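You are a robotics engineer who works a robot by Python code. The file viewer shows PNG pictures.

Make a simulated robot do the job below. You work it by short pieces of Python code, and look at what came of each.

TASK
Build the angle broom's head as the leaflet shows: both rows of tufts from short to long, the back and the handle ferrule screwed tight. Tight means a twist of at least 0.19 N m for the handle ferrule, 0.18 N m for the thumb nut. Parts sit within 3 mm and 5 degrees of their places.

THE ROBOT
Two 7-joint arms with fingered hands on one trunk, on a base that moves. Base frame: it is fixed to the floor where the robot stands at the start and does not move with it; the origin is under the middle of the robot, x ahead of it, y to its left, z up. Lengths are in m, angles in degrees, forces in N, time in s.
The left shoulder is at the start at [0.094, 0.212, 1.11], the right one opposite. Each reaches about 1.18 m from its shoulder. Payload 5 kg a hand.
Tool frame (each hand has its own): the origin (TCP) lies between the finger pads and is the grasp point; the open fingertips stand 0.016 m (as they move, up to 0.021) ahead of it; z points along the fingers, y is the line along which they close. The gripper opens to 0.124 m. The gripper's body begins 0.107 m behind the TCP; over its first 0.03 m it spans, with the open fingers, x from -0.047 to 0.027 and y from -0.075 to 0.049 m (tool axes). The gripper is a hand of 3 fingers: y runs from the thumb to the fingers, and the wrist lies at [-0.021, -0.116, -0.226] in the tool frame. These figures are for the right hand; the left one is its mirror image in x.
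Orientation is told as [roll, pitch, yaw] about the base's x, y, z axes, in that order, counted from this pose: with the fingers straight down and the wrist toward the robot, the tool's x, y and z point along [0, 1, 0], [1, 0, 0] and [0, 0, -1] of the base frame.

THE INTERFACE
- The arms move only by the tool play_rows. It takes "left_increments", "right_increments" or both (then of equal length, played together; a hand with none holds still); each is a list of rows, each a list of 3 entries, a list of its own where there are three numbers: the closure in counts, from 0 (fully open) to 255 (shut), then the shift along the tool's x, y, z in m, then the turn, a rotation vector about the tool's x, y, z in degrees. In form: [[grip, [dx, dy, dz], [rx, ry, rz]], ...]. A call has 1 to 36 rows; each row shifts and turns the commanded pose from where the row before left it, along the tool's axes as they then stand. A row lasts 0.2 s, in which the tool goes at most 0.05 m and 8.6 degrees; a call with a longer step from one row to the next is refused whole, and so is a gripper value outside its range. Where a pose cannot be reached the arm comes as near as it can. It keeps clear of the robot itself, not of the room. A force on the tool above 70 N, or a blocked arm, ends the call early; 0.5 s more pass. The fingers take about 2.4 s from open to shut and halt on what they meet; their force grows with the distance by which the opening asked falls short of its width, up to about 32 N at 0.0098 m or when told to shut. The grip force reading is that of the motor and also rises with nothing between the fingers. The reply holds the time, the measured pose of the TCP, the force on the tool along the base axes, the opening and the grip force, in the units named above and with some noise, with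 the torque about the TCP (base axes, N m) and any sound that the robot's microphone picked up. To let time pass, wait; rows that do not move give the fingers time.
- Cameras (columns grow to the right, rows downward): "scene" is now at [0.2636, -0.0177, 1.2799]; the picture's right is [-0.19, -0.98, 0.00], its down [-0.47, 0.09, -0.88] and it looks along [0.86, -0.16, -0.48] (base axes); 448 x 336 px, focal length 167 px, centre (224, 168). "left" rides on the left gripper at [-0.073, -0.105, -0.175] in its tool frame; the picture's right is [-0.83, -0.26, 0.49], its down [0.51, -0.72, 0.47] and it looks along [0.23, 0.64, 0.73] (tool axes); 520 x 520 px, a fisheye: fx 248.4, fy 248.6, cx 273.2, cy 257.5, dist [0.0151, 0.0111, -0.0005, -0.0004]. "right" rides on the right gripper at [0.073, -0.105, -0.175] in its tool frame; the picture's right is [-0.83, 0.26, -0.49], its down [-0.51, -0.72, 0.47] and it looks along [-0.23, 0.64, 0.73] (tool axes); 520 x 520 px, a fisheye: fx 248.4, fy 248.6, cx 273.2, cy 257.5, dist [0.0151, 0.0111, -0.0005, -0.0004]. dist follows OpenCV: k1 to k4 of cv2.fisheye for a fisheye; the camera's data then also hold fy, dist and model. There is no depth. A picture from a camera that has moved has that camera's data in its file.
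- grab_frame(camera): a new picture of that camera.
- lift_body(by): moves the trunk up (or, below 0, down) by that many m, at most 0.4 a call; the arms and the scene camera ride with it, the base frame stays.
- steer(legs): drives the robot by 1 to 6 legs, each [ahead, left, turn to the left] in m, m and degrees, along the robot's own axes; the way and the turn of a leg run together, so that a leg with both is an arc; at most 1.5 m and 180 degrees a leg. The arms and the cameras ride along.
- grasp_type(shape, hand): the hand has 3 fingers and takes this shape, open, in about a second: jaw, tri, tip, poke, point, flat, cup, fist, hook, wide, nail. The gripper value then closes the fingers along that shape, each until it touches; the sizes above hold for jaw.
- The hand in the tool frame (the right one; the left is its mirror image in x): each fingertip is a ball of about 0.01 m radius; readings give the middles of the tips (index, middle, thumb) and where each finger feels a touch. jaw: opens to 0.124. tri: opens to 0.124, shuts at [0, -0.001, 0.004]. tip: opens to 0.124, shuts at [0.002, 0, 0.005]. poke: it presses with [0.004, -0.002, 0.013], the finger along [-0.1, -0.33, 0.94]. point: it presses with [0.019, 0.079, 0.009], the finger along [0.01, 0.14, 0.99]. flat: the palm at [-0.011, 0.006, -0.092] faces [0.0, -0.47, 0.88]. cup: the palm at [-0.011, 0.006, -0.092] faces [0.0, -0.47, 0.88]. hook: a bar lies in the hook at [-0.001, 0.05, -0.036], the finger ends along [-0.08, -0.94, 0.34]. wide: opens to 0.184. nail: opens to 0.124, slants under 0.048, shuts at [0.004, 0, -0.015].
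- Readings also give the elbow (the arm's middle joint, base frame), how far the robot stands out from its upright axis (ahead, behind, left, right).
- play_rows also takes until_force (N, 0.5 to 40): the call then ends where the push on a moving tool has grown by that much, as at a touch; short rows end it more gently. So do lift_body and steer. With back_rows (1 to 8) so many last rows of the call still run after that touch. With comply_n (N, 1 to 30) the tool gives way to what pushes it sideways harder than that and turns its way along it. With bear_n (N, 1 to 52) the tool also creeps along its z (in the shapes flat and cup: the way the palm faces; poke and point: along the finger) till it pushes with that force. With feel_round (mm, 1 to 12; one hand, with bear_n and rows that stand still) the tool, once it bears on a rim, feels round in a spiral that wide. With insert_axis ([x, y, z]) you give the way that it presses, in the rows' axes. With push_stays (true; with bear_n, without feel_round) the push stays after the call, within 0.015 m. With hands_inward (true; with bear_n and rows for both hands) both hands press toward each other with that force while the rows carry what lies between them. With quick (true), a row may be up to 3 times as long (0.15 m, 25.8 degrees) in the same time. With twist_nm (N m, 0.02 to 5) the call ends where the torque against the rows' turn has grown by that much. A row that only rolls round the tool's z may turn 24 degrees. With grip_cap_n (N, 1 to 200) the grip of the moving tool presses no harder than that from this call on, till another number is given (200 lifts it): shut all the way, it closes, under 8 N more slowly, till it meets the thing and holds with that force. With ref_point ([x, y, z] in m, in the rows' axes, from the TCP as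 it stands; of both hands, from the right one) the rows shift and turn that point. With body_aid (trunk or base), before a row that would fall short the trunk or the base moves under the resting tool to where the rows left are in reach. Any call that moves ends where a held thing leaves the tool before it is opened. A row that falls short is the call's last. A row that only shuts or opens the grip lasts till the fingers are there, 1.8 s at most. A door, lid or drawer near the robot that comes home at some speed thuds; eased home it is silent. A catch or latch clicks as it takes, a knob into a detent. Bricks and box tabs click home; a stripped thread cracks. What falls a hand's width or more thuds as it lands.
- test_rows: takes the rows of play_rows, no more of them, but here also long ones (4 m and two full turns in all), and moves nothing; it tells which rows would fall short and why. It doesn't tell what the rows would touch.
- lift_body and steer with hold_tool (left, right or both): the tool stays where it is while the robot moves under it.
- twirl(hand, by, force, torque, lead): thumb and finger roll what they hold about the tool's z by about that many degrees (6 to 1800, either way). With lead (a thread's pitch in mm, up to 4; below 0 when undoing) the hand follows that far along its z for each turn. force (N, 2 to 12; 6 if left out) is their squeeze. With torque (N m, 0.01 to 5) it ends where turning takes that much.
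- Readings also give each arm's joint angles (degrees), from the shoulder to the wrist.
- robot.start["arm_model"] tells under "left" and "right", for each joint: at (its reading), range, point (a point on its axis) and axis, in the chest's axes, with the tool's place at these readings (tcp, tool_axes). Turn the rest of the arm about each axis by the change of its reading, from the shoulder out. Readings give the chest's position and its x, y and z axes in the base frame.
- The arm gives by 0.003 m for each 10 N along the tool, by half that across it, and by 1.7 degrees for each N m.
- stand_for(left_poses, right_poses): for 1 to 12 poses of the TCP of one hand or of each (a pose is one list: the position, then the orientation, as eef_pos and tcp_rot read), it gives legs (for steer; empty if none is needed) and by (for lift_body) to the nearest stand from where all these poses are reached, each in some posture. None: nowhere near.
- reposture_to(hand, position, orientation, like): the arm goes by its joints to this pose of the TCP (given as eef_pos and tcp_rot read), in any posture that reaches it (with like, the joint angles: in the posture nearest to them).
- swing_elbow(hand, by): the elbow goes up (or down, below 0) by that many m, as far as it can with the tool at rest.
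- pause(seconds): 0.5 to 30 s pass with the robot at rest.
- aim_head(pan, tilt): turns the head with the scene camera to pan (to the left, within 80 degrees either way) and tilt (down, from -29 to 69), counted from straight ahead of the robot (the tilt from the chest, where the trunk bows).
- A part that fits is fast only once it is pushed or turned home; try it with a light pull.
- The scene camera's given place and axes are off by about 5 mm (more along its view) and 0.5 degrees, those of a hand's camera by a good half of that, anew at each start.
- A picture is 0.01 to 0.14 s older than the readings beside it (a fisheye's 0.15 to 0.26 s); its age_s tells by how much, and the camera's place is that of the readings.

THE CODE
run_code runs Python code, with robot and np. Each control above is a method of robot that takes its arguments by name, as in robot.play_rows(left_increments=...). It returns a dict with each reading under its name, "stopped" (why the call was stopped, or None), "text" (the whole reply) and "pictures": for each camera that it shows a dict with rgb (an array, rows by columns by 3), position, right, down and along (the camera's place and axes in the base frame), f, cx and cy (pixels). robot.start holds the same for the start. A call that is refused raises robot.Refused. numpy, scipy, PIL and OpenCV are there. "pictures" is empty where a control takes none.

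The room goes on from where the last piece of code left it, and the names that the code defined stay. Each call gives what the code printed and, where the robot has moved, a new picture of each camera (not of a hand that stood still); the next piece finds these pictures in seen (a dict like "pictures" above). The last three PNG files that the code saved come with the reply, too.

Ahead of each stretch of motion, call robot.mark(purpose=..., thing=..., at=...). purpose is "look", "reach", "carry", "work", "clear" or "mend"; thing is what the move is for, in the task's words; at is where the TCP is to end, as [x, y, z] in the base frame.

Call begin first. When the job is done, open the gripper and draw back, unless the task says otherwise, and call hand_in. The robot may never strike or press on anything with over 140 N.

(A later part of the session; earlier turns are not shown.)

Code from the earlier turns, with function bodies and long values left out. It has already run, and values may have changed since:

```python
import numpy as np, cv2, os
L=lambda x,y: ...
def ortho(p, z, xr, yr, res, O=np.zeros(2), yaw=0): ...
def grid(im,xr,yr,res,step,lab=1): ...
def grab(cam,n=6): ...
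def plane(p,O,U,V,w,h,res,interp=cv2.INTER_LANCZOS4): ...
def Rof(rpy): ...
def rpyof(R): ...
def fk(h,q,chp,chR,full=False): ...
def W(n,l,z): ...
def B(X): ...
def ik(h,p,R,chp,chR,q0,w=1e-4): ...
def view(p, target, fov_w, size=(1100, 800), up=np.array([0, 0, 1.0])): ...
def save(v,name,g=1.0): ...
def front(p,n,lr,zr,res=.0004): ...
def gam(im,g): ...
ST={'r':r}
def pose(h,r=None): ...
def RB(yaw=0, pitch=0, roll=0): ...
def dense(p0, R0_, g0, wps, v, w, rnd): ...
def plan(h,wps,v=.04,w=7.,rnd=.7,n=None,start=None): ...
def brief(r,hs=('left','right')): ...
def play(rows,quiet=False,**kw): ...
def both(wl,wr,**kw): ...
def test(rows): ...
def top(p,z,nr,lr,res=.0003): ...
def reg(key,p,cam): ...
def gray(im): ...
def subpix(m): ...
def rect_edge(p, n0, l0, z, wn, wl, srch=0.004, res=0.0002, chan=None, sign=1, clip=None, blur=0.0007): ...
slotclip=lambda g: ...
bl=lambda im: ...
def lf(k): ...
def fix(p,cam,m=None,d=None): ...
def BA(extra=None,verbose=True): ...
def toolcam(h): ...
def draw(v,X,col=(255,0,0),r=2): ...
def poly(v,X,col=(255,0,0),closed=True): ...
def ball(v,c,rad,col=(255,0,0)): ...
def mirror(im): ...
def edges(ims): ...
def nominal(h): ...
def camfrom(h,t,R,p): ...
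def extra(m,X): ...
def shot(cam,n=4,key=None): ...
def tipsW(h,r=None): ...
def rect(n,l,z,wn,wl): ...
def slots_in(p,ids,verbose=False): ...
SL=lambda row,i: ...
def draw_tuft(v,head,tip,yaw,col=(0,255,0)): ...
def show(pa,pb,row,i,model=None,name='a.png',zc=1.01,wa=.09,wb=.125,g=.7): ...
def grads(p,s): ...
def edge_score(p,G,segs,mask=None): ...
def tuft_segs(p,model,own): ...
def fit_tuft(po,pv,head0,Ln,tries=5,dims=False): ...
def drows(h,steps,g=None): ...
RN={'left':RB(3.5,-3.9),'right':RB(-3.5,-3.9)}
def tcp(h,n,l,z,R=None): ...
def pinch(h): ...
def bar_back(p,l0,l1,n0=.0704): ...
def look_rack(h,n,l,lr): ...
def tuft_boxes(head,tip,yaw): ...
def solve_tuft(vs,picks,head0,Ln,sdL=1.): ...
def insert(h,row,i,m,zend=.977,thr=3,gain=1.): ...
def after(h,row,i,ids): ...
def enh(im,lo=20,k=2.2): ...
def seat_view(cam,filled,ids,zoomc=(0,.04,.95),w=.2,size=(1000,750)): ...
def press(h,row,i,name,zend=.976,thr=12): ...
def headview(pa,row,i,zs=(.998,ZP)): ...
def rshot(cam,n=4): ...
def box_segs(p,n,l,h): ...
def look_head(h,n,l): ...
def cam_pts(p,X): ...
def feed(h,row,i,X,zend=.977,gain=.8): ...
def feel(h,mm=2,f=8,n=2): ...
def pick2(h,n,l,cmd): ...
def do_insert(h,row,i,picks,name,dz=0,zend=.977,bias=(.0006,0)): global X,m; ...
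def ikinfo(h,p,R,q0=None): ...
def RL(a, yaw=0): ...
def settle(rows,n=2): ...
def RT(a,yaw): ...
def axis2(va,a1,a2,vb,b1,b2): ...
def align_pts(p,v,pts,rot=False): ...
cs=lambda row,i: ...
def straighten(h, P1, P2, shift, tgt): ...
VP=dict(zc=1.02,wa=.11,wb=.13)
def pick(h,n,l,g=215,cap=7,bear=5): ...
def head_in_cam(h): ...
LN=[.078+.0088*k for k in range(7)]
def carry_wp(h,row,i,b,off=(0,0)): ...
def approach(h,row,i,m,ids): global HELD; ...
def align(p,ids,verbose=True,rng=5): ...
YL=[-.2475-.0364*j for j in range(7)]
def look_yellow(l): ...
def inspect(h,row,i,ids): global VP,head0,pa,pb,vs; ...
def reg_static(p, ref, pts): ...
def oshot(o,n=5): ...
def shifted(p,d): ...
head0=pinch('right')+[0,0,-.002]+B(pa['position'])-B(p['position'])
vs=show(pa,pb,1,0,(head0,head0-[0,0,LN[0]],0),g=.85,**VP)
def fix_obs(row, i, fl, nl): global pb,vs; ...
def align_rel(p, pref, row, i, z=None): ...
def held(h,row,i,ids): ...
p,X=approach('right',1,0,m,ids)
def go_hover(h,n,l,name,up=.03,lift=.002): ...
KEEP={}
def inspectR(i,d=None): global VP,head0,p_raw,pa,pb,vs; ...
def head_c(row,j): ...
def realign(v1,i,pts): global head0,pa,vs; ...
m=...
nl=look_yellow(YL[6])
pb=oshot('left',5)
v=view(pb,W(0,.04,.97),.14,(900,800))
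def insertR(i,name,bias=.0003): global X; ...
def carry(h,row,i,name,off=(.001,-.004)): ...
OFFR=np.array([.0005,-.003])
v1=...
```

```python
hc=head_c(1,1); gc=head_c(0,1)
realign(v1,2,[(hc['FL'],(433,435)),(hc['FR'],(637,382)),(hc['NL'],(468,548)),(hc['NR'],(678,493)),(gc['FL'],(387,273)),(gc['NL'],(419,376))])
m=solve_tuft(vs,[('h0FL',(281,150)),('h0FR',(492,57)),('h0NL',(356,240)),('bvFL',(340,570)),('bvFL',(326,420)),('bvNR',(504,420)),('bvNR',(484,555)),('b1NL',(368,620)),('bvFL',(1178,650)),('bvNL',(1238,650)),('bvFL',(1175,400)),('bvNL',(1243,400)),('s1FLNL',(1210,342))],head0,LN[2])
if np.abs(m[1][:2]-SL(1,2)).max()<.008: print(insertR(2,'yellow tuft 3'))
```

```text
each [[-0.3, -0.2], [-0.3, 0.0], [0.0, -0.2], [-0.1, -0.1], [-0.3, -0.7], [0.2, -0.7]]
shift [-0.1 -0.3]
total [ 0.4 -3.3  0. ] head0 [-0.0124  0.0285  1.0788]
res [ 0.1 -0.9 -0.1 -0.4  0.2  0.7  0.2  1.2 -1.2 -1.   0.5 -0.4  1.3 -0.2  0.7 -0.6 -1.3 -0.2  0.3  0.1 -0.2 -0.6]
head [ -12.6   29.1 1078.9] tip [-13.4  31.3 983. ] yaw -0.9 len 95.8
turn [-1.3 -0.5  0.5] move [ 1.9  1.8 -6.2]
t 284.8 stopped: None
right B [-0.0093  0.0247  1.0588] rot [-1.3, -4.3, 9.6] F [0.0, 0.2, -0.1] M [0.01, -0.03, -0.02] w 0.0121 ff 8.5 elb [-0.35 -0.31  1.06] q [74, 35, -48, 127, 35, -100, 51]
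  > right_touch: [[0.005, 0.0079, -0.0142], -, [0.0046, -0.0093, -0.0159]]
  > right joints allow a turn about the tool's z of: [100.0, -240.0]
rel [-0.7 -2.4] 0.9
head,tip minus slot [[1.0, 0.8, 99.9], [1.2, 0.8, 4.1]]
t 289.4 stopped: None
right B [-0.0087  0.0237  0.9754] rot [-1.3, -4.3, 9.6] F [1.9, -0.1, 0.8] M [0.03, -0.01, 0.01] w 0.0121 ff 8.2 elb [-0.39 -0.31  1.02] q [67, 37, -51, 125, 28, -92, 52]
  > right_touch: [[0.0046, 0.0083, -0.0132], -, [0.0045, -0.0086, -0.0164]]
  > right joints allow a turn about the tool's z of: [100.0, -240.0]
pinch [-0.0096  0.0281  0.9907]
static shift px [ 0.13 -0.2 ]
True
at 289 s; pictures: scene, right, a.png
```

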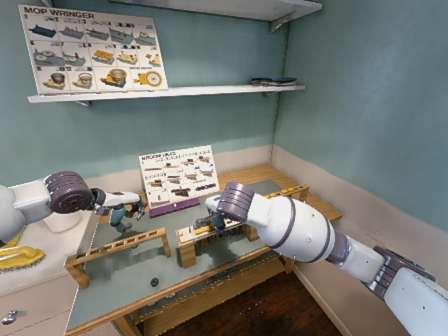

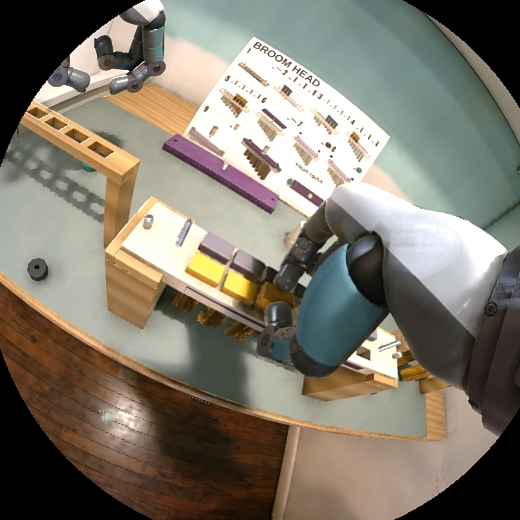

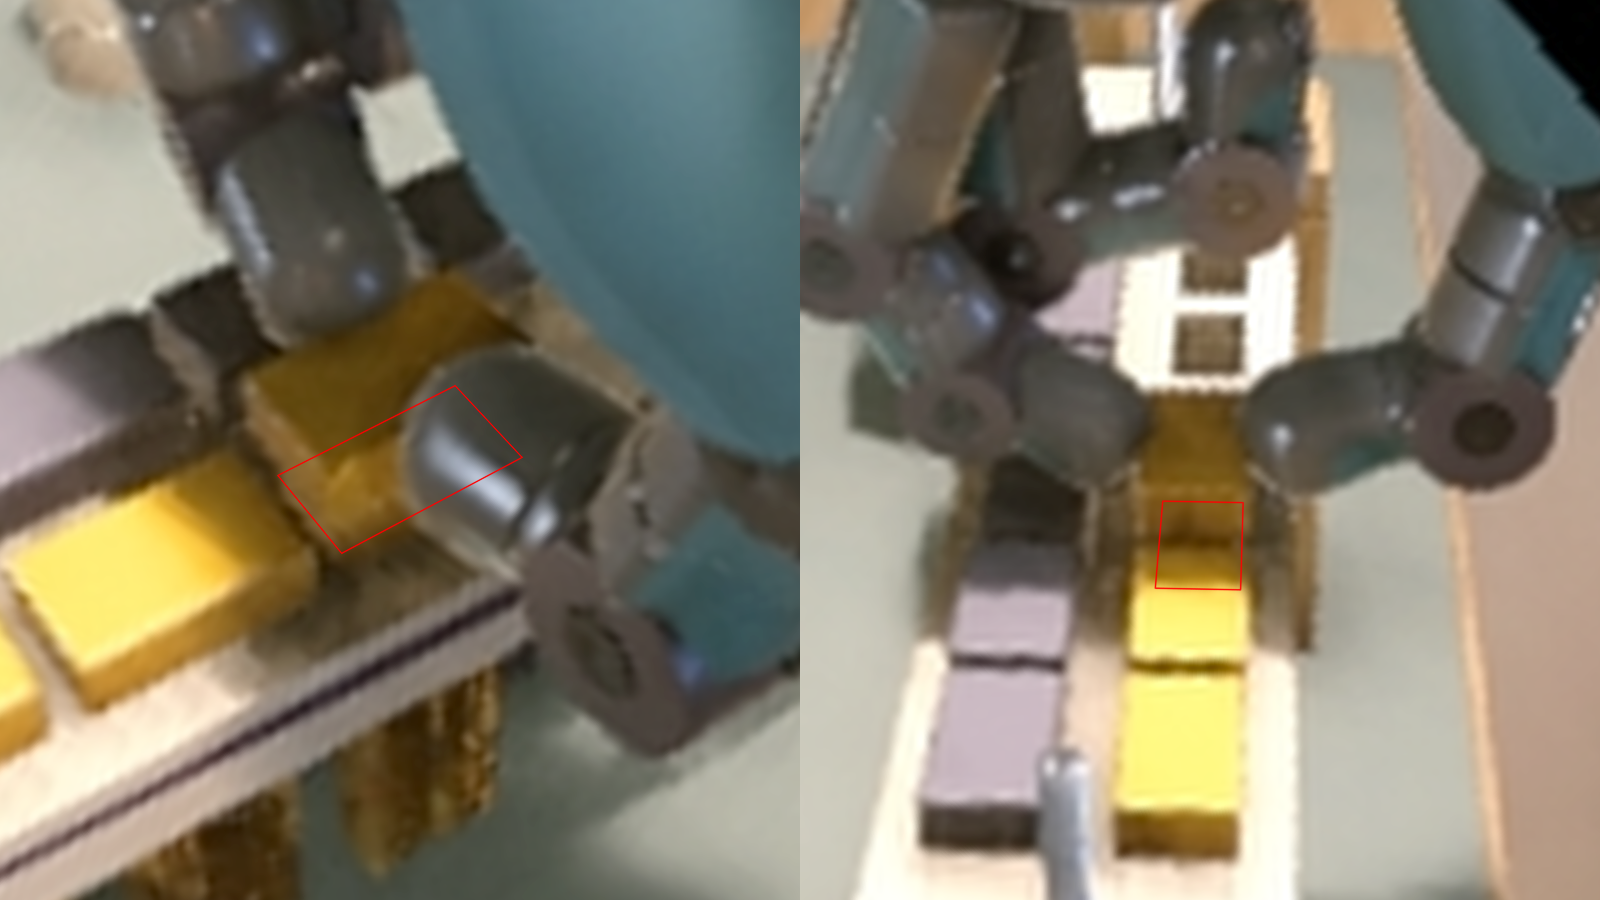

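```python
r=go_hover('right',.052,YL[0]-.002,('yellow tuft 3','yellow tuft 4'))
nl=look_yellow(YL[0])
KEEP['r_y4']=rshot('right',8)
pb=oshot('left',5); v=view(pb,W(0,.03,.97),.14,(900,800)); save(v,'a.png',.85)
```

```text
t 293.6 stopped: None
right B [ 0.052  -0.2551  0.986 ] rot [0.1, -4.2, 9.1] F [-0.2, 0.4, -0.2] M [0.0, 0.0, -0.01] w 0.0216 ff 0.1 elb [-0.49 -0.41  1.09] q [65, 55, -38, 106, 50, -69, 28]
  > right joints allow a turn about the tool's z of: [140.0, -190.0]
head 0.0531 -0.2514 pinch [ 0.0511 -0.2511  1.0014]
static shift px [ 0.26 -0.3 ]
at 294 s; pictures: scene, right, b.png, a.png
```

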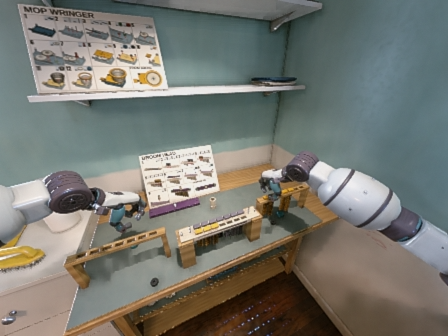

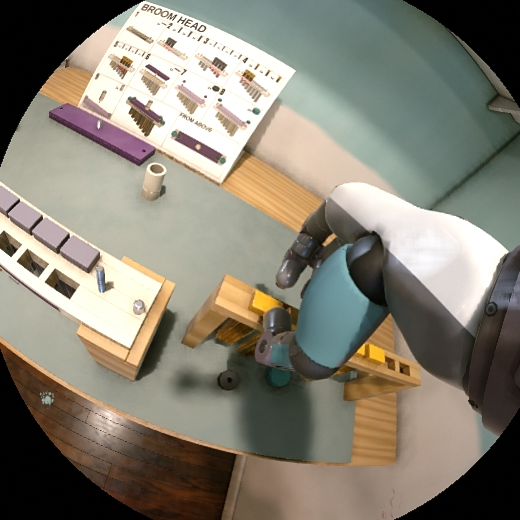

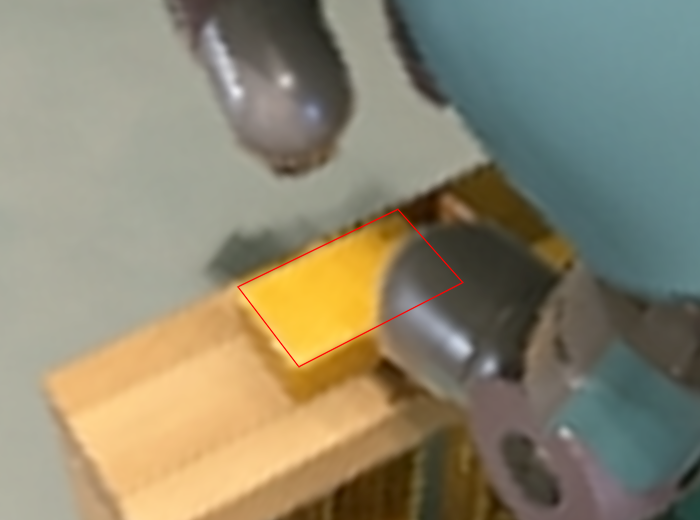

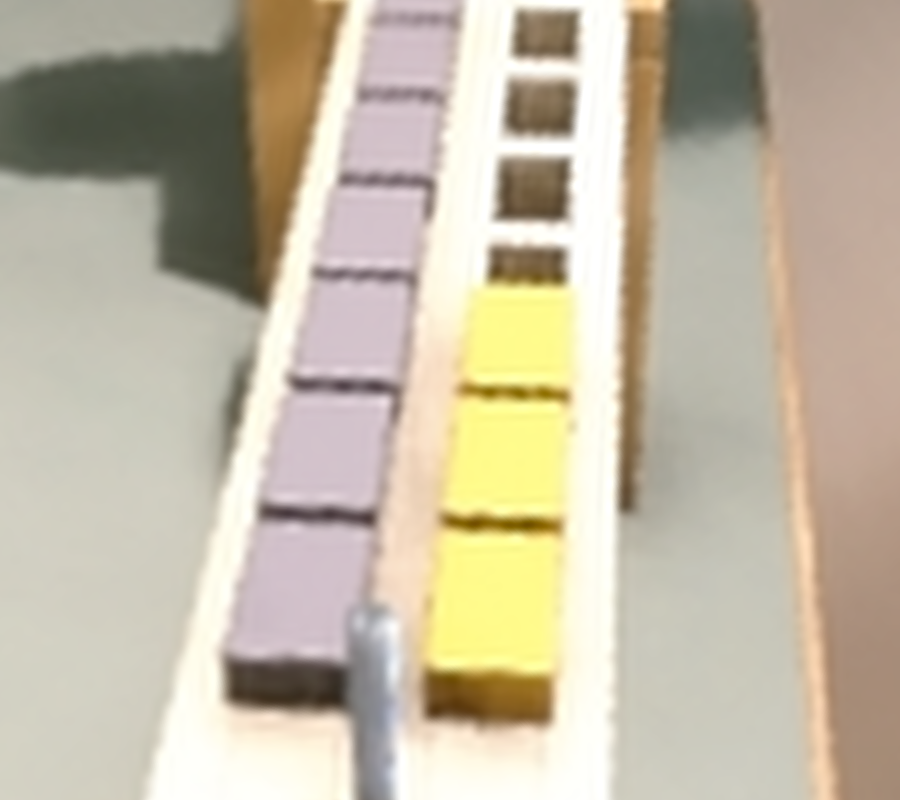

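```python
if pick('right',*nl,cap=8,bear=4):
    r=carry('right',1,3,'yellow tuft 4',off=(.002,-.004))
    if r: v1=inspectR(3)
```

```text
t 295.2 stopped: stopped in row 6 (right hand): the force on the tool changed by as much as was asked; the commanded pose now lies on the row's line, as far along as the tool got
right B [ 0.0539 -0.2553  0.9675] rot [0.1, -4.2, 9.1] F [-0.4, 0.4, 0.9] M [0.03, 0.02, 0.01] w 0.0196 ff 0.1 elb [-0.49 -0.4   1.09] q [64, 55, -38, 105, 49, -67, 28]
  > right_touch: [-, -, [0.0023, -0.0157, -0.0063]]
  > right joints allow a turn about the tool's z of: [140.0, -190.0]
  > stopped in row 6 (right hand): the force on the tool changed by as much as was asked; the commanded pose now lies on the row's line, as far along as the tool got
pinch [ 0.053  -0.2513  0.9829]
t 296.8 stopped: None
right B [ 0.0547 -0.2533  0.9657] rot [0.1, -4.2, 9.1] F [-0.7, -0.7, 2.8] M [0.0, 0.01, 0.03] w 0.0127 ff 8.2 elb [-0.49 -0.4   1.09] q [64, 55, -38, 105, 48, -67, 28]
  > right_touch: [[0.0051, 0.0085, -0.0157], -, [0.0023, -0.0109, -0.0126]]
  > right joints allow a turn about the tool's z of: [140.0, -190.0]
pinch [ 0.0538 -0.2492  0.9811] [[0.0059, 0.0151, -0.0149], [-0.0126, -0.0031, -0.0684], [0.0031, -0.0171, -0.017]]
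t 301.9 stopped: None
right B [-0.0072 -0.0103  1.0731] rot [-0.1, -3.8, 8.7] F [-0.6, 0.2, -0.4] M [0.02, 0.01, 0.0] w 0.0115 ff 8.0 elb [-0.37 -0.34  1.08] q [76, 40, -46, 126, 40, -97, 51]
  > right_touch: [[0.0054, 0.008, -0.014], -, [0.004, -0.0092, -0.0146]]
  > right joints allow a turn about the tool's z of: [100.0, -230.0]
static shift px [ 0.13 -0.14]
head0 [-0.0084 -0.0032  1.0865] slot (-0.01107, 0.00020000000000000573)
at 302 s; pictures: scene, right, a.png, b.png
```

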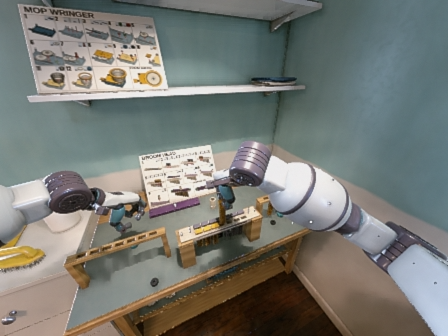

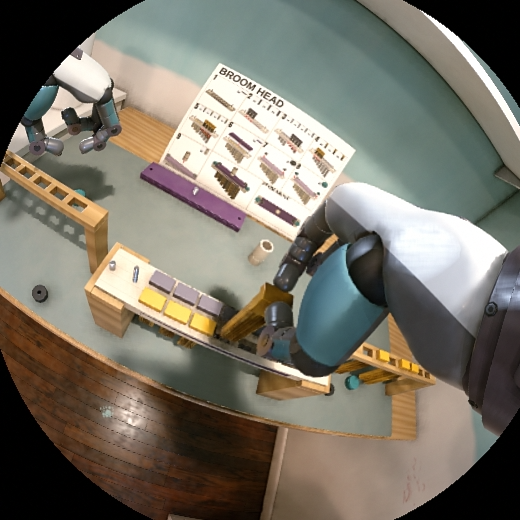

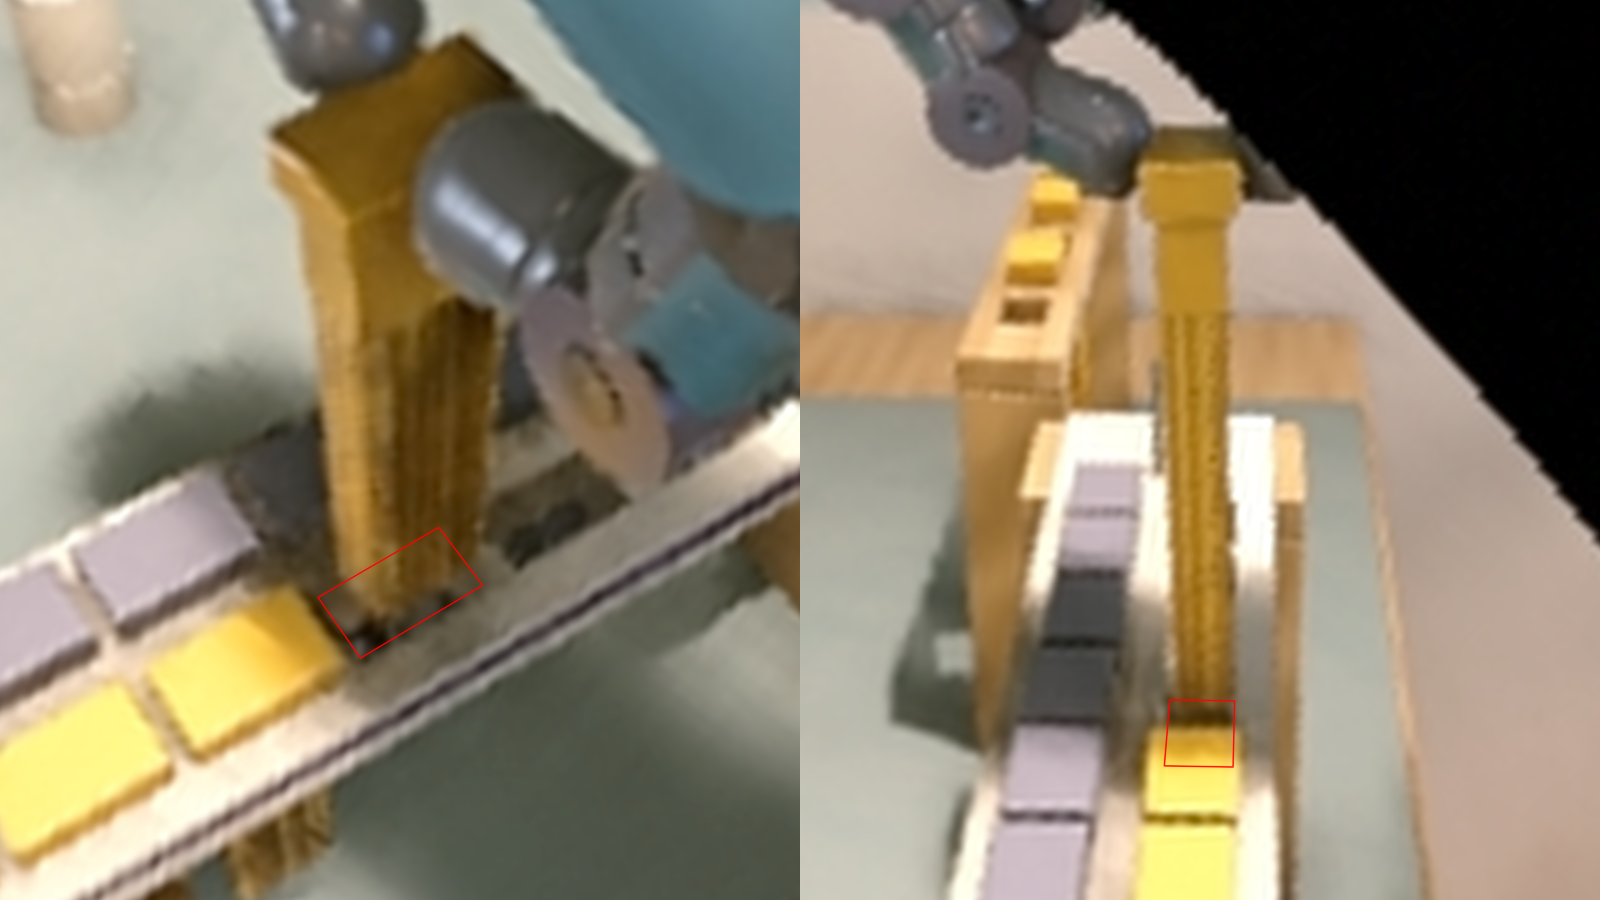

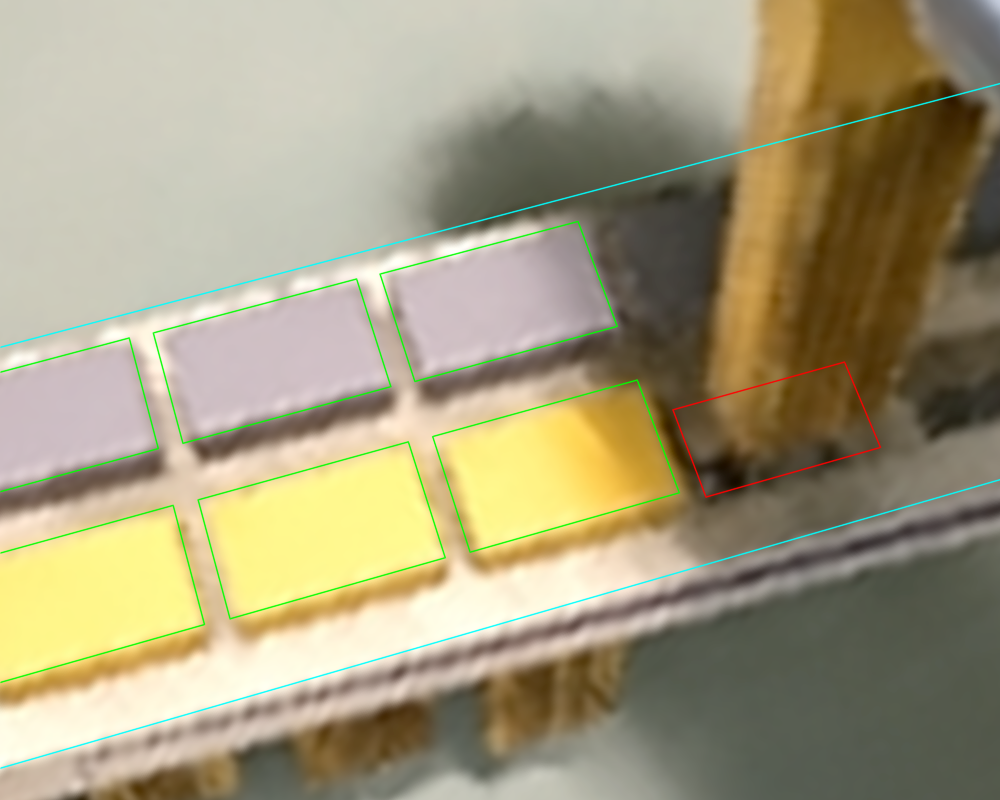

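```python
hc=head_c(1,2); gc=head_c(0,2)
realign(v1,3,[(hc['FL'],(437,438)),(hc['FR'],(638,383)),(hc['NL'],(474,551)),(hc['NR'],(679,493)),(gc['FL'],(387,274)),(gc['NL'],(419,378))])
m=solve_tuft(vs,[('h0FL',(268,133)),('h0FR',(463,34)),('h0NL',(349,222)),('bvFL',(340,570)),('bvFL',(319,400)),('bvNR',(499,400)),('bvNR',(480,550)),('b1NL',(375,622)),('bvFL',(1174,680)),('bvNL',(1231,680)),('bvFL',(1161,350)),('bvNL',(1228,350)),('s1FLNL',(1195,315))],head0,LN[3])
if np.abs(m[1][:2]-SL(1,3)).max()<.008: print(insertR(3,'yellow tuft 4'))
```

```text
each [[-0.5, -0.5], [-0.5, 0.0], [-0.1, -0.6], [-0.1, 0.0], [-0.4, -0.9], [0.2, -0.7]]
shift [-0.2 -0.4]
total [ 0.3 -3.4  0. ] head0 [-0.0082 -0.0028  1.0865]
res [-0.2 -0.8  0.8 -0.5 -0.3  0.   0.6  1.6 -1.8 -0.9 -0.  -0.4  1.3 -0.2  0.8 -0.8 -2.7 -1.   0.6  0.5 -0.2  0.2]
head [  -9.4   -1.6 1086.8] tip [-12.5  -0.1 982.2] yaw 0.4 len 104.6
turn [-0.8 -1.7 -0.7] move [-1.3  1.6 -5.3]
t 302.9 stopped: None
right B [-0.0079 -0.0065  1.0695] rot [-0.5, -5.6, 8.3] F [0.1, -0.5, 0.4] M [-0.01, -0.01, -0.03] w 0.0115 ff 8.9 elb [-0.37 -0.35  1.08] q [76, 40, -48, 127, 38, -96, 53]
  > right_touch: [[0.0046, 0.0078, -0.0144], -, [0.0042, -0.0097, -0.0148]]
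  > right joints allow a turn about the tool's z of: [100.0, -230.0]
rel [ 0.5 -1.9] 0.91
head,tip minus slot [[0.3, 0.6, 110.9], [0.5, 1.2, 6.2]]
t 307.6 stopped: stopped in row 21 (right hand): the force on the tool changed by as much as was asked; the commanded pose now lies on the row's line, as far along as the tool got
right B [-0.0083 -0.009   0.9843] rot [-0.5, -5.5, 8.3] F [0.6, -0.5, 0.1] M [0.0, 0.01, 0.01] w 0.0121 ff 8.2 elb [-0.4  -0.34  1.04] q [68, 42, -51, 126, 31, -89, 53]
  > right_touch: [[0.0055, 0.0081, -0.014], -, [0.0046, -0.0092, -0.0145]]
  > right joints allow a turn about the tool's z of: [40.0, -230.0]
  > stopped in row 21 (right hand): the force on the tool changed by as much as was asked; the commanded pose now lies on the row's line, as far along as the tool got
pinch [-0.0095 -0.0048  0.9996]
t 308.6 stopped: stopped in row 3 (right hand): the force on the tool changed by as much as was asked; the commanded pose now lies on the row's line, as far along as the tool got
right B [-0.0091 -0.0097  0.9837] rot [-0.5, -5.5, 8.3] F [0.5, -0.9, 0.2] M [0.01, 0.0, 0.03] w 0.0121 ff 8.1 elb [-0.41 -0.34  1.04] q [68, 42, -51, 126, 30, -89, 53]
  > right_touch: [[0.0056, 0.0088, -0.014], -, [0.0042, -0.0086, -0.0147]]
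  > right joints allow a turn about the tool's z of: [40.0, -240.0]
  > stopped in row 3 (right hand): the force on the tool changed by as much as was asked; the commanded pose now lies on the row's line, as far along as the tool got
pinch [-0.0103 -0.0054  0.999 ]
t 325.9 stopped: None
right B [-0.0106 -0.0094  0.9751] rot [-0.6, -5.8, 8.1] F [1.1, -0.6, 8.0] M [0.11, -0.12, 0.0] w 0.0109 ff 13.9 elb [-0.41 -0.34  1.03] q [66, 41, -50, 126, 29, -88, 52]
  > right_touch: [[0.0058, 0.0105, -0.0077], -, [0.002, -0.0088, -0.011]]
  > right joints allow a turn about the tool's z of: [40.0, -240.0]
  > the right tool went since the first touch: [-0.0011, -0.0007, 0.0]
pinch [-0.0118 -0.0052  0.9904]
static shift px [-0.34  0.03]
True
at 326 s; pictures: scene, right, a.png
```

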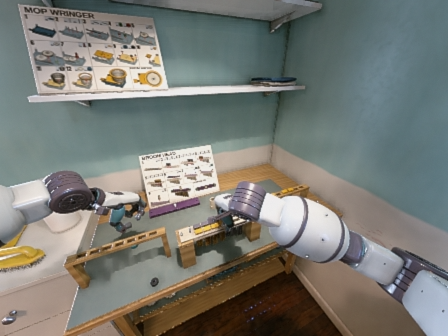

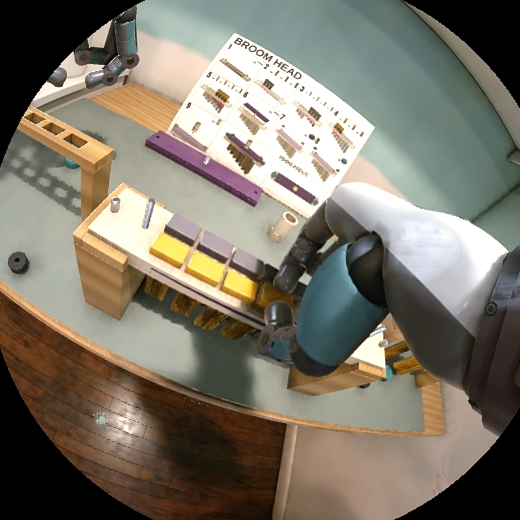

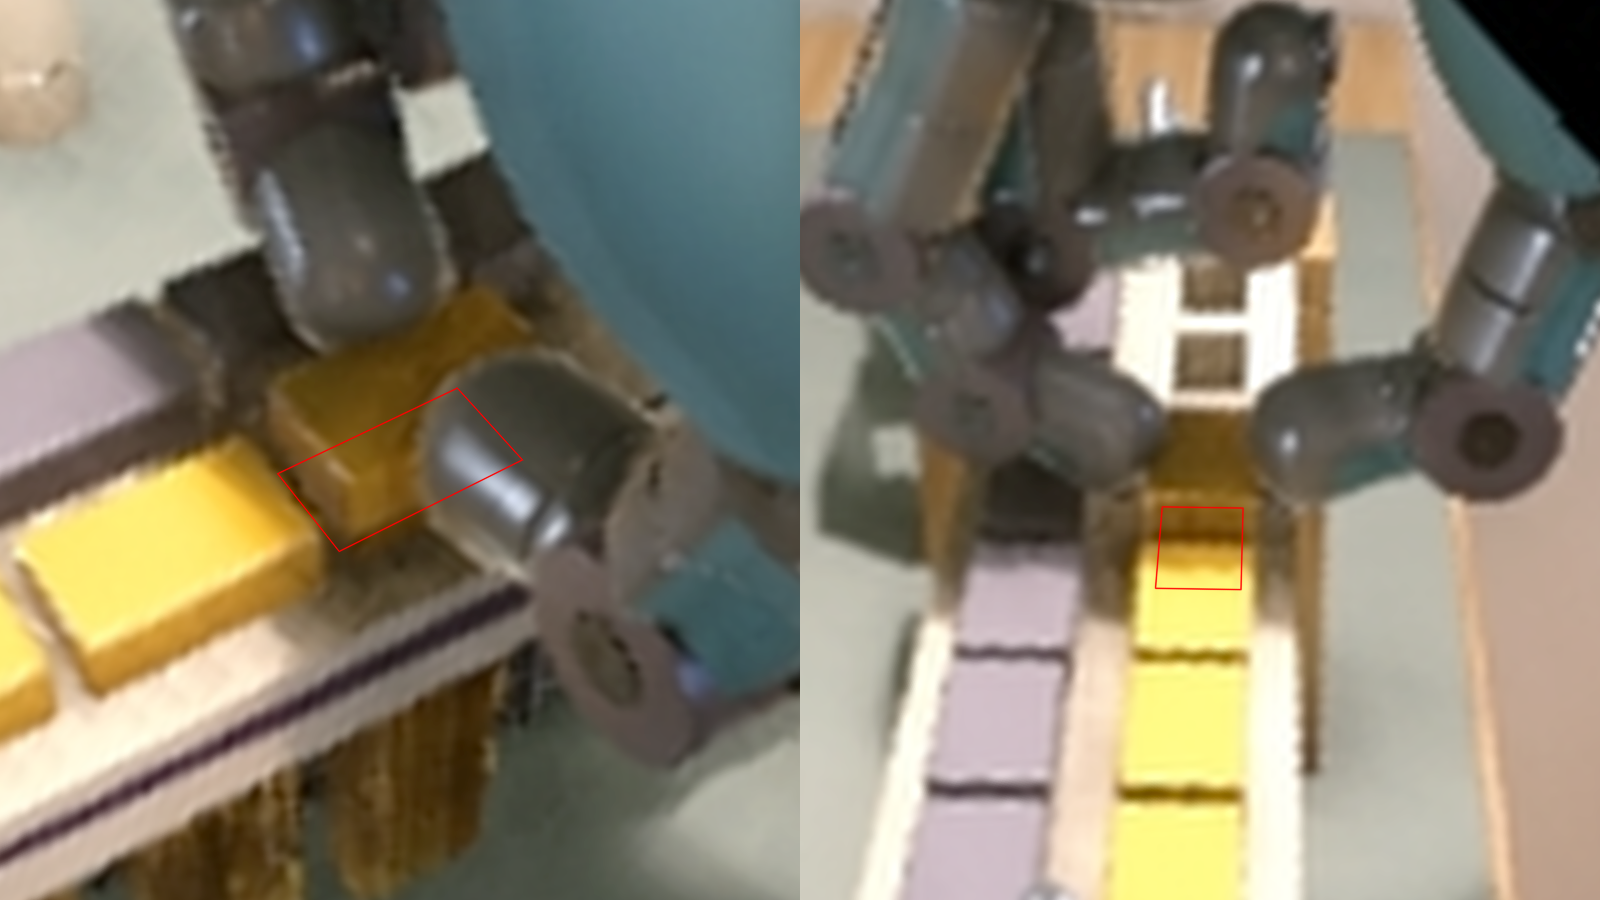

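```python
def insertR(i,name,bias=.0003):
    global X
    p,X=approach('right',1,i,m,None)
    if np.abs(X[1,:2]-SL(1,i)).max()>.003: print('OFF'); show(p,oshot('left'),1,i,(X[0],X[1],-.35),g=.85,**VP); return False
    z=feed('right',1,i,X-[bias/.6,0,0],zend=.9895,gain=.6)
    if .9945<z<1.008:
        robot.mark(purpose='work',thing=name,at=tcp('right',*SL(1,i),.99).tolist())
        play({'right':drows('right',[(0,0,-(z-.991)/3)]*3)},until_force=7,grip_cap_n=14); z=pinch('right')[2]; print('pinch',pinch('right'))
    show(shifted(rshot('right',3),OFFR),oshot('left'),1,i,zc=.99,g=.85)
    return pinch('right')[2]<.9945
r=go_hover('right',.053,YL[3]-.001,('yellow tuft 4','yellow tuft 5'))
nl=look_yellow(YL[3])
KEEP['r_y5']=rshot('right',8)
pb=oshot('left',5); v=view(pb,W(0,.01,.97),.14,(900,800)); save(v,'a.png',.85)
```

```text
t 330.4 stopped: None
right B [ 0.0568 -0.3612  0.9865] rot [-0.1, -3.9, 8.8] F [-0.5, -0.1, 0.1] M [-0.02, -0.01, -0.02] w 0.0215 ff 0.0 elb [-0.51 -0.42  1.11] q [66, 59, -36, 96, 58, -64, 16]
  > right joints allow a turn about the tool's z of: [160.0, -180.0]
head 0.053 -0.3592 pinch [ 0.056  -0.3571  1.0019]
static shift px [ 0.18 -0.18]
at 330 s; pictures: scene, right, b.png, a.png
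```

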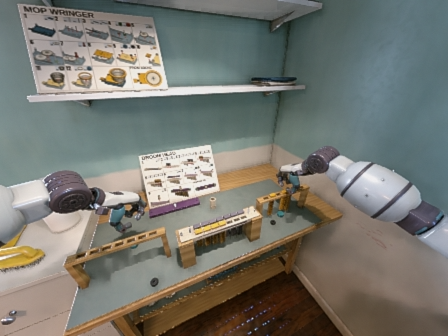

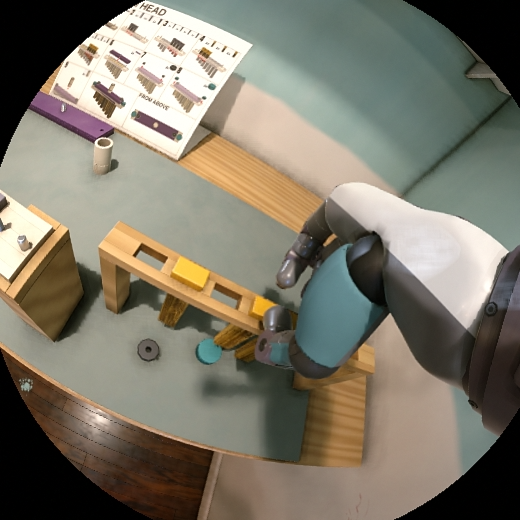

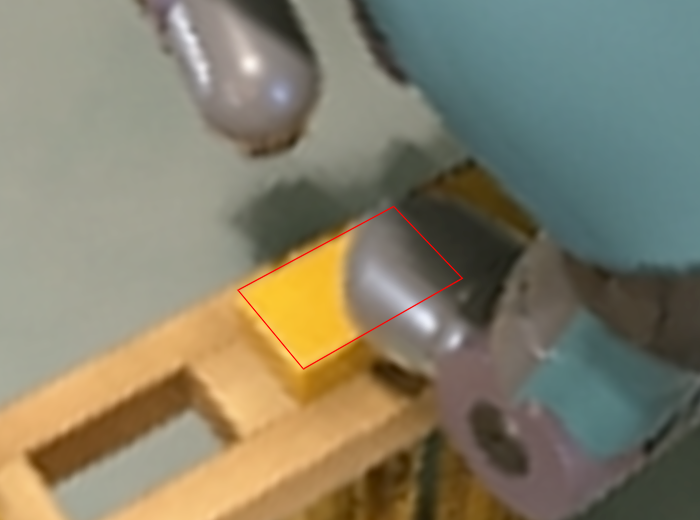

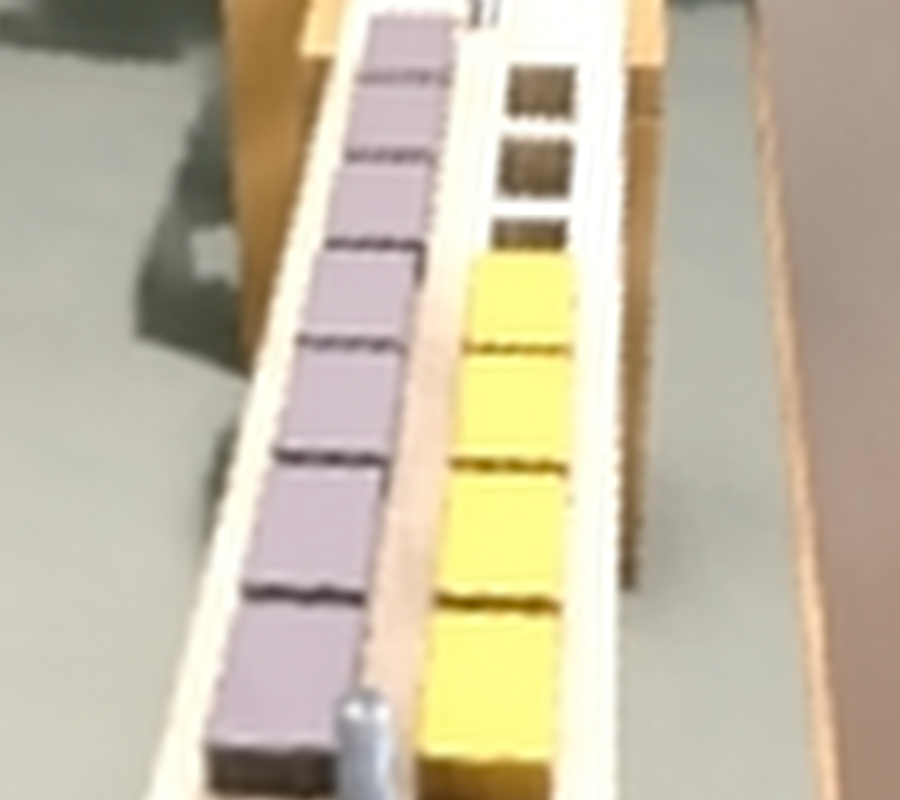

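```python
if pick('right',*nl,cap=8,bear=4):
    r=carry('right',1,4,'yellow tuft 5',off=(.002,-.004))
    if r: v1=inspectR(4)
```

```text
t 332.4 stopped: stopped in row 8 (right hand): the force on the tool changed by as much as was asked; the commanded pose now lies on the row's line, as far along as the tool got
right B [ 0.0515 -0.3625  0.9677] rot [0.0, -3.9, 8.7] F [0.0, -0.3, 1.5] M [0.05, 0.0, -0.02] w 0.0191 ff 0.1 elb [-0.51 -0.42  1.11] q [64, 60, -37, 96, 58, -61, 16]
  > right_touch: [[0.0107, 0.0137, -0.0046], -, -]
  > right joints allow a turn about the tool's z of: [90.0, -180.0]
  > stopped in row 8 (right hand): the force on the tool changed by as much as was asked; the commanded pose now lies on the row's line, as far along as the tool got
pinch [ 0.0507 -0.3584  0.9831]
t 334.4 stopped: None
right B [ 0.0519 -0.3621  0.9648] rot [0.0, -3.9, 8.7] F [0.5, -0.1, 4.3] M [0.02, 0.0, -0.01] w 0.0131 ff 8.1 elb [-0.51 -0.43  1.11] q [64, 60, -37, 96, 58, -61, 16]
  > right_touch: [[0.0064, 0.0092, -0.0134], -, [0.0028, -0.0117, -0.0127]]
  > right joints allow a turn about the tool's z of: [90.0, -180.0]
pinch [ 0.0511 -0.358   0.9802] [[0.0066, 0.0156, -0.015], [-0.012, -0.0049, -0.0699], [0.003, -0.017, -0.0169]]
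t 339.9 stopped: None
right B [-0.0105 -0.0389  1.0831] rot [0.0, -3.7, 9.1] F [0.7, 0.3, -0.1] M [-0.01, -0.04, 0.03] w 0.0126 ff 7.7 elb [-0.38 -0.36  1.1 ] q [77, 44, -46, 126, 44, -94, 50]
  > right_touch: [[0.0046, 0.0076, -0.015], -, [0.0047, -0.0093, -0.0163]]
  > right joints allow a turn about the tool's z of: [120.0, -230.0]
static shift px [ 0.19 -0.2 ]
head0 [-0.0117 -0.0318  1.0965] slot (-0.011260000000000001, -0.030799999999999994)
at 340 s; pictures: scene, right, a.png, b.png
```

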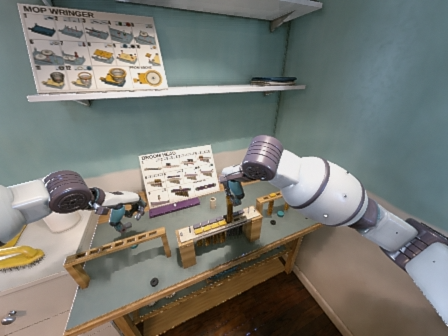

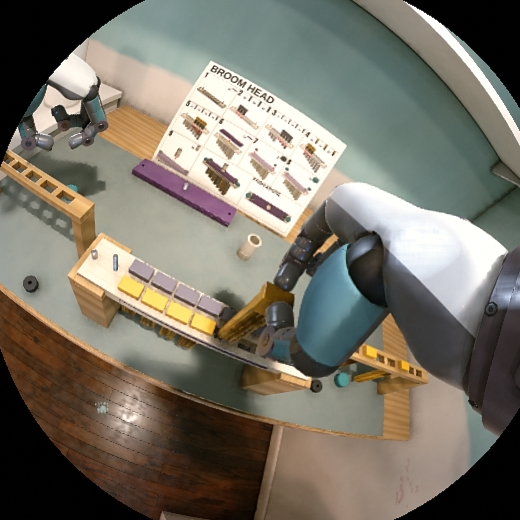

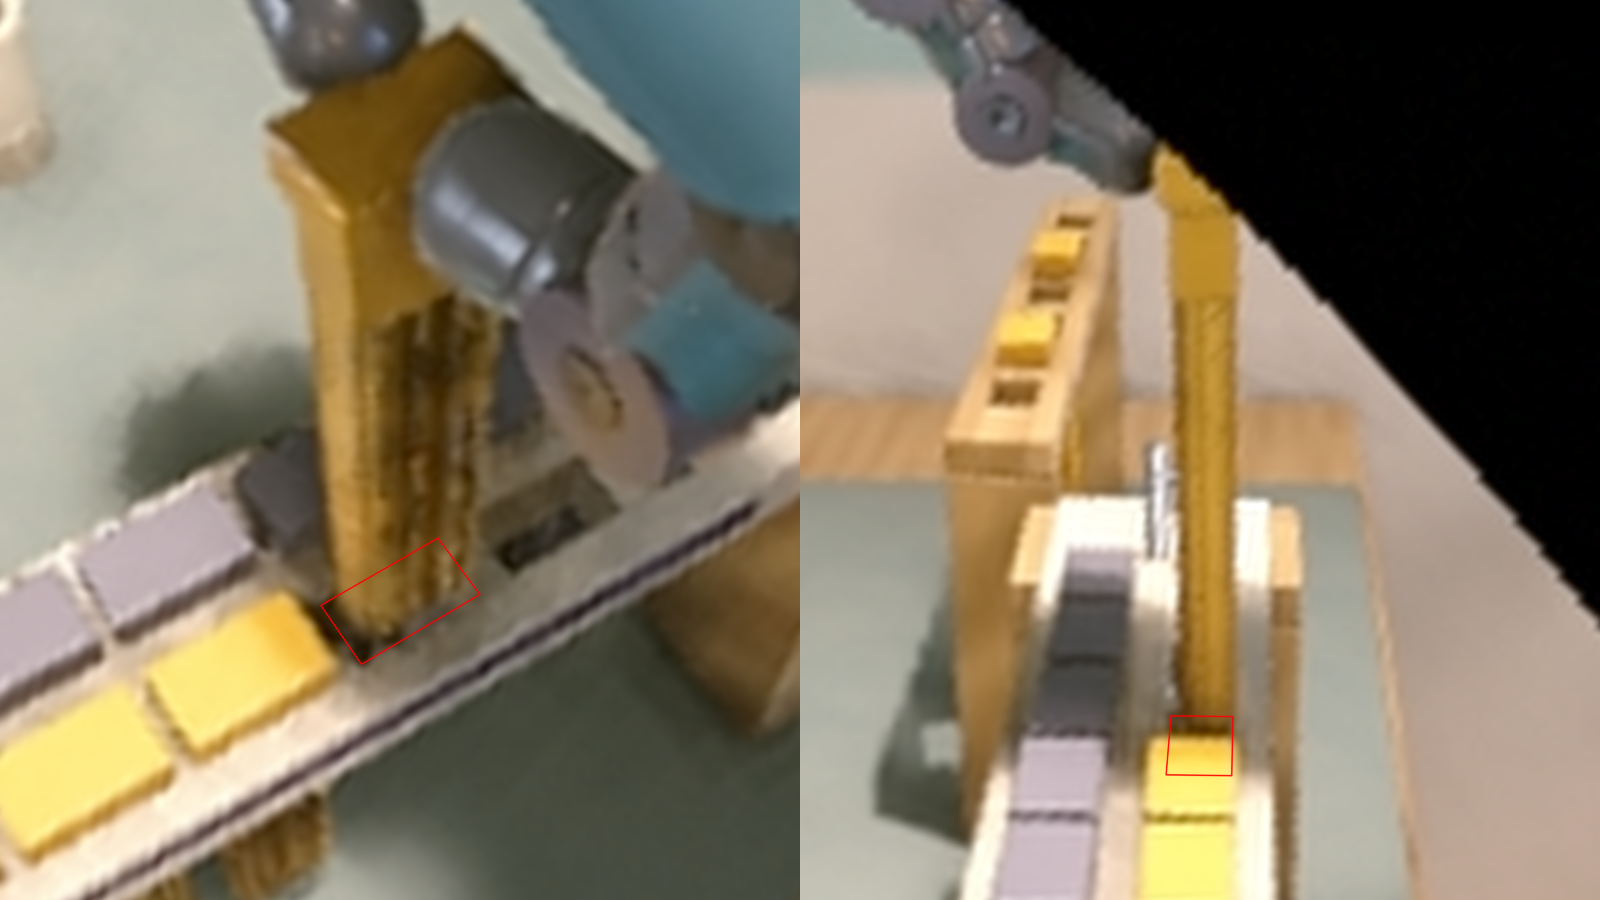

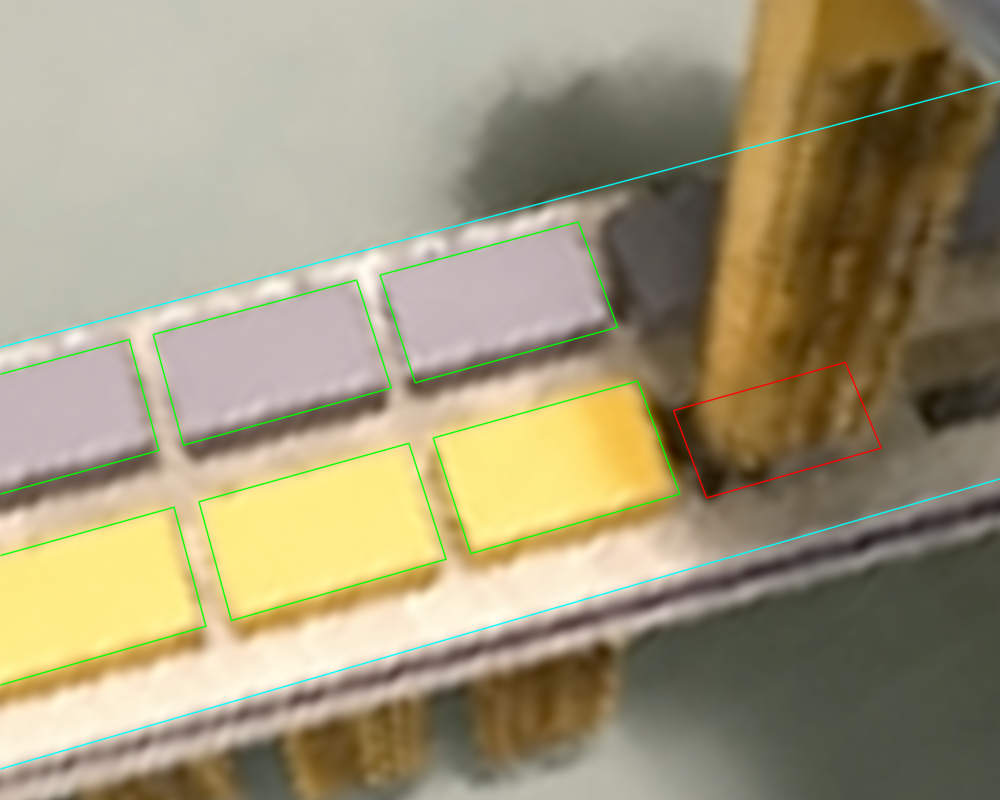

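```python
hc=head_c(1,3); gc=head_c(0,3)
realign(v1,4,[(hc['FL'],(431,434)),(hc['FR'],(632,379)),(hc['NL'],(467,547)),(hc['NR'],(672,490)),(gc['FL'],(380,271)),(gc['NL'],(414,375))])
m=solve_tuft(vs,[('h0FL',(266,126)),('h0FR',(463,26)),('h0NL',(347,214)),('bvFL',(334,580)),('bvFL',(314,400)),('bvNR',(497,400)),('bvNR',(476,560)),('b1NL',(365,636)),('bvFL',(1181,690)),('bvNL',(1235,690)),('bvFL',(1175,340)),('bvNL',(1237,340)),('s1FLNL',(1205,298))],head0,LN[4])
if np.abs(m[1][:2]-SL(1,4)).max()<.008: print(insertR(4,'yellow tuft 5'))
```

```text
each [[0.5, 0.1], [0.4, 0.6], [0.9, 0.2], [0.7, 0.7], [0.5, -0.2], [1.1, -0.2]]
shift [0.7 0.2]
total [ 1.2 -2.8  0. ] head0 [-0.0124 -0.032   1.0965]
res [-0.  -0.8  0.8 -0.  -0.5  0.4  0.9  1.9 -2.5 -1.6  0.5 -0.7  1.4  0.   0.9 -0.4 -1.7 -0.   0.1  0.3 -0.3 -0.1]
head [ -12.5  -31.8 1096.7] tip [-14.  -30.3 983.2] yaw -0.1 len 113.5
turn [-0.8 -0.8 -0.2] move [ 1.4  0.8 -6.4]
t 341.0 stopped: None
right B [-0.0081 -0.0379  1.0767] rot [-0.7, -4.6, 8.8] F [0.2, 0.4, -0.2] M [0.02, 0.0, 0.01] w 0.0126 ff 8.1 elb [-0.38 -0.37  1.09] q [77, 44, -47, 127, 42, -94, 51]
  > right_touch: [[0.005, 0.0079, -0.0144], -, [0.0041, -0.0087, -0.0159]]
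  > right joints allow a turn about the tool's z of: [100.0, -230.0]
rel [ 0.7 -1.7] 0.94
head,tip minus slot [[1.5, -1.0, 118.0], [1.7, -1.0, 4.5]]
t 346.1 stopped: stopped in row 23 (right hand): the force on the tool changed by as much as was asked; the commanded pose now lies on the row's line, as far along as the tool got
right B [-0.0081 -0.0374  0.9838] rot [-0.7, -4.6, 8.8] F [0.7, -0.9, 1.1] M [0.03, -0.02, -0.03] w 0.012 ff 7.7 elb [-0.42 -0.36  1.06] q [68, 45, -50, 126, 34, -86, 51]
  > right_touch: [[0.0047, 0.0077, -0.0153], -, [0.0038, -0.01, -0.0156]]
  > right joints allow a turn about the tool's z of: [40.0, -230.0]
  > stopped in row 23 (right hand): the force on the tool changed by as much as was asked; the commanded pose now lies on the row's line, as far along as the tool got
pinch [-0.0091 -0.0332  0.9991]
t 347.3 stopped: stopped in row 3 (right hand): the force on the tool changed by as much as was asked; the commanded pose now lies on the row's line, as far along as the tool got
right B [-0.0075 -0.0374  0.984 ] rot [-0.6, -4.6, 8.8] F [0.5, -1.4, 2.3] M [0.05, -0.01, -0.01] w 0.012 ff 14.5 elb [-0.42 -0.36  1.06] q [68, 45, -50, 125, 34, -86, 51]
  > right_touch: [[0.0042, 0.0084, -0.0128], -, [0.0043, -0.0089, -0.0165]]
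  > right joints allow a turn about the tool's z of: [40.0, -230.0]
  > stopped in row 3 (right hand): the force on the tool changed by as much as was asked; the commanded pose now lies on the row's line, as far along as the tool got
pinch [-0.0085 -0.0331  0.9993]
static shift px [ 0.14 -0.47]
False
at 347 s; pictures: scene, right, a.png
```

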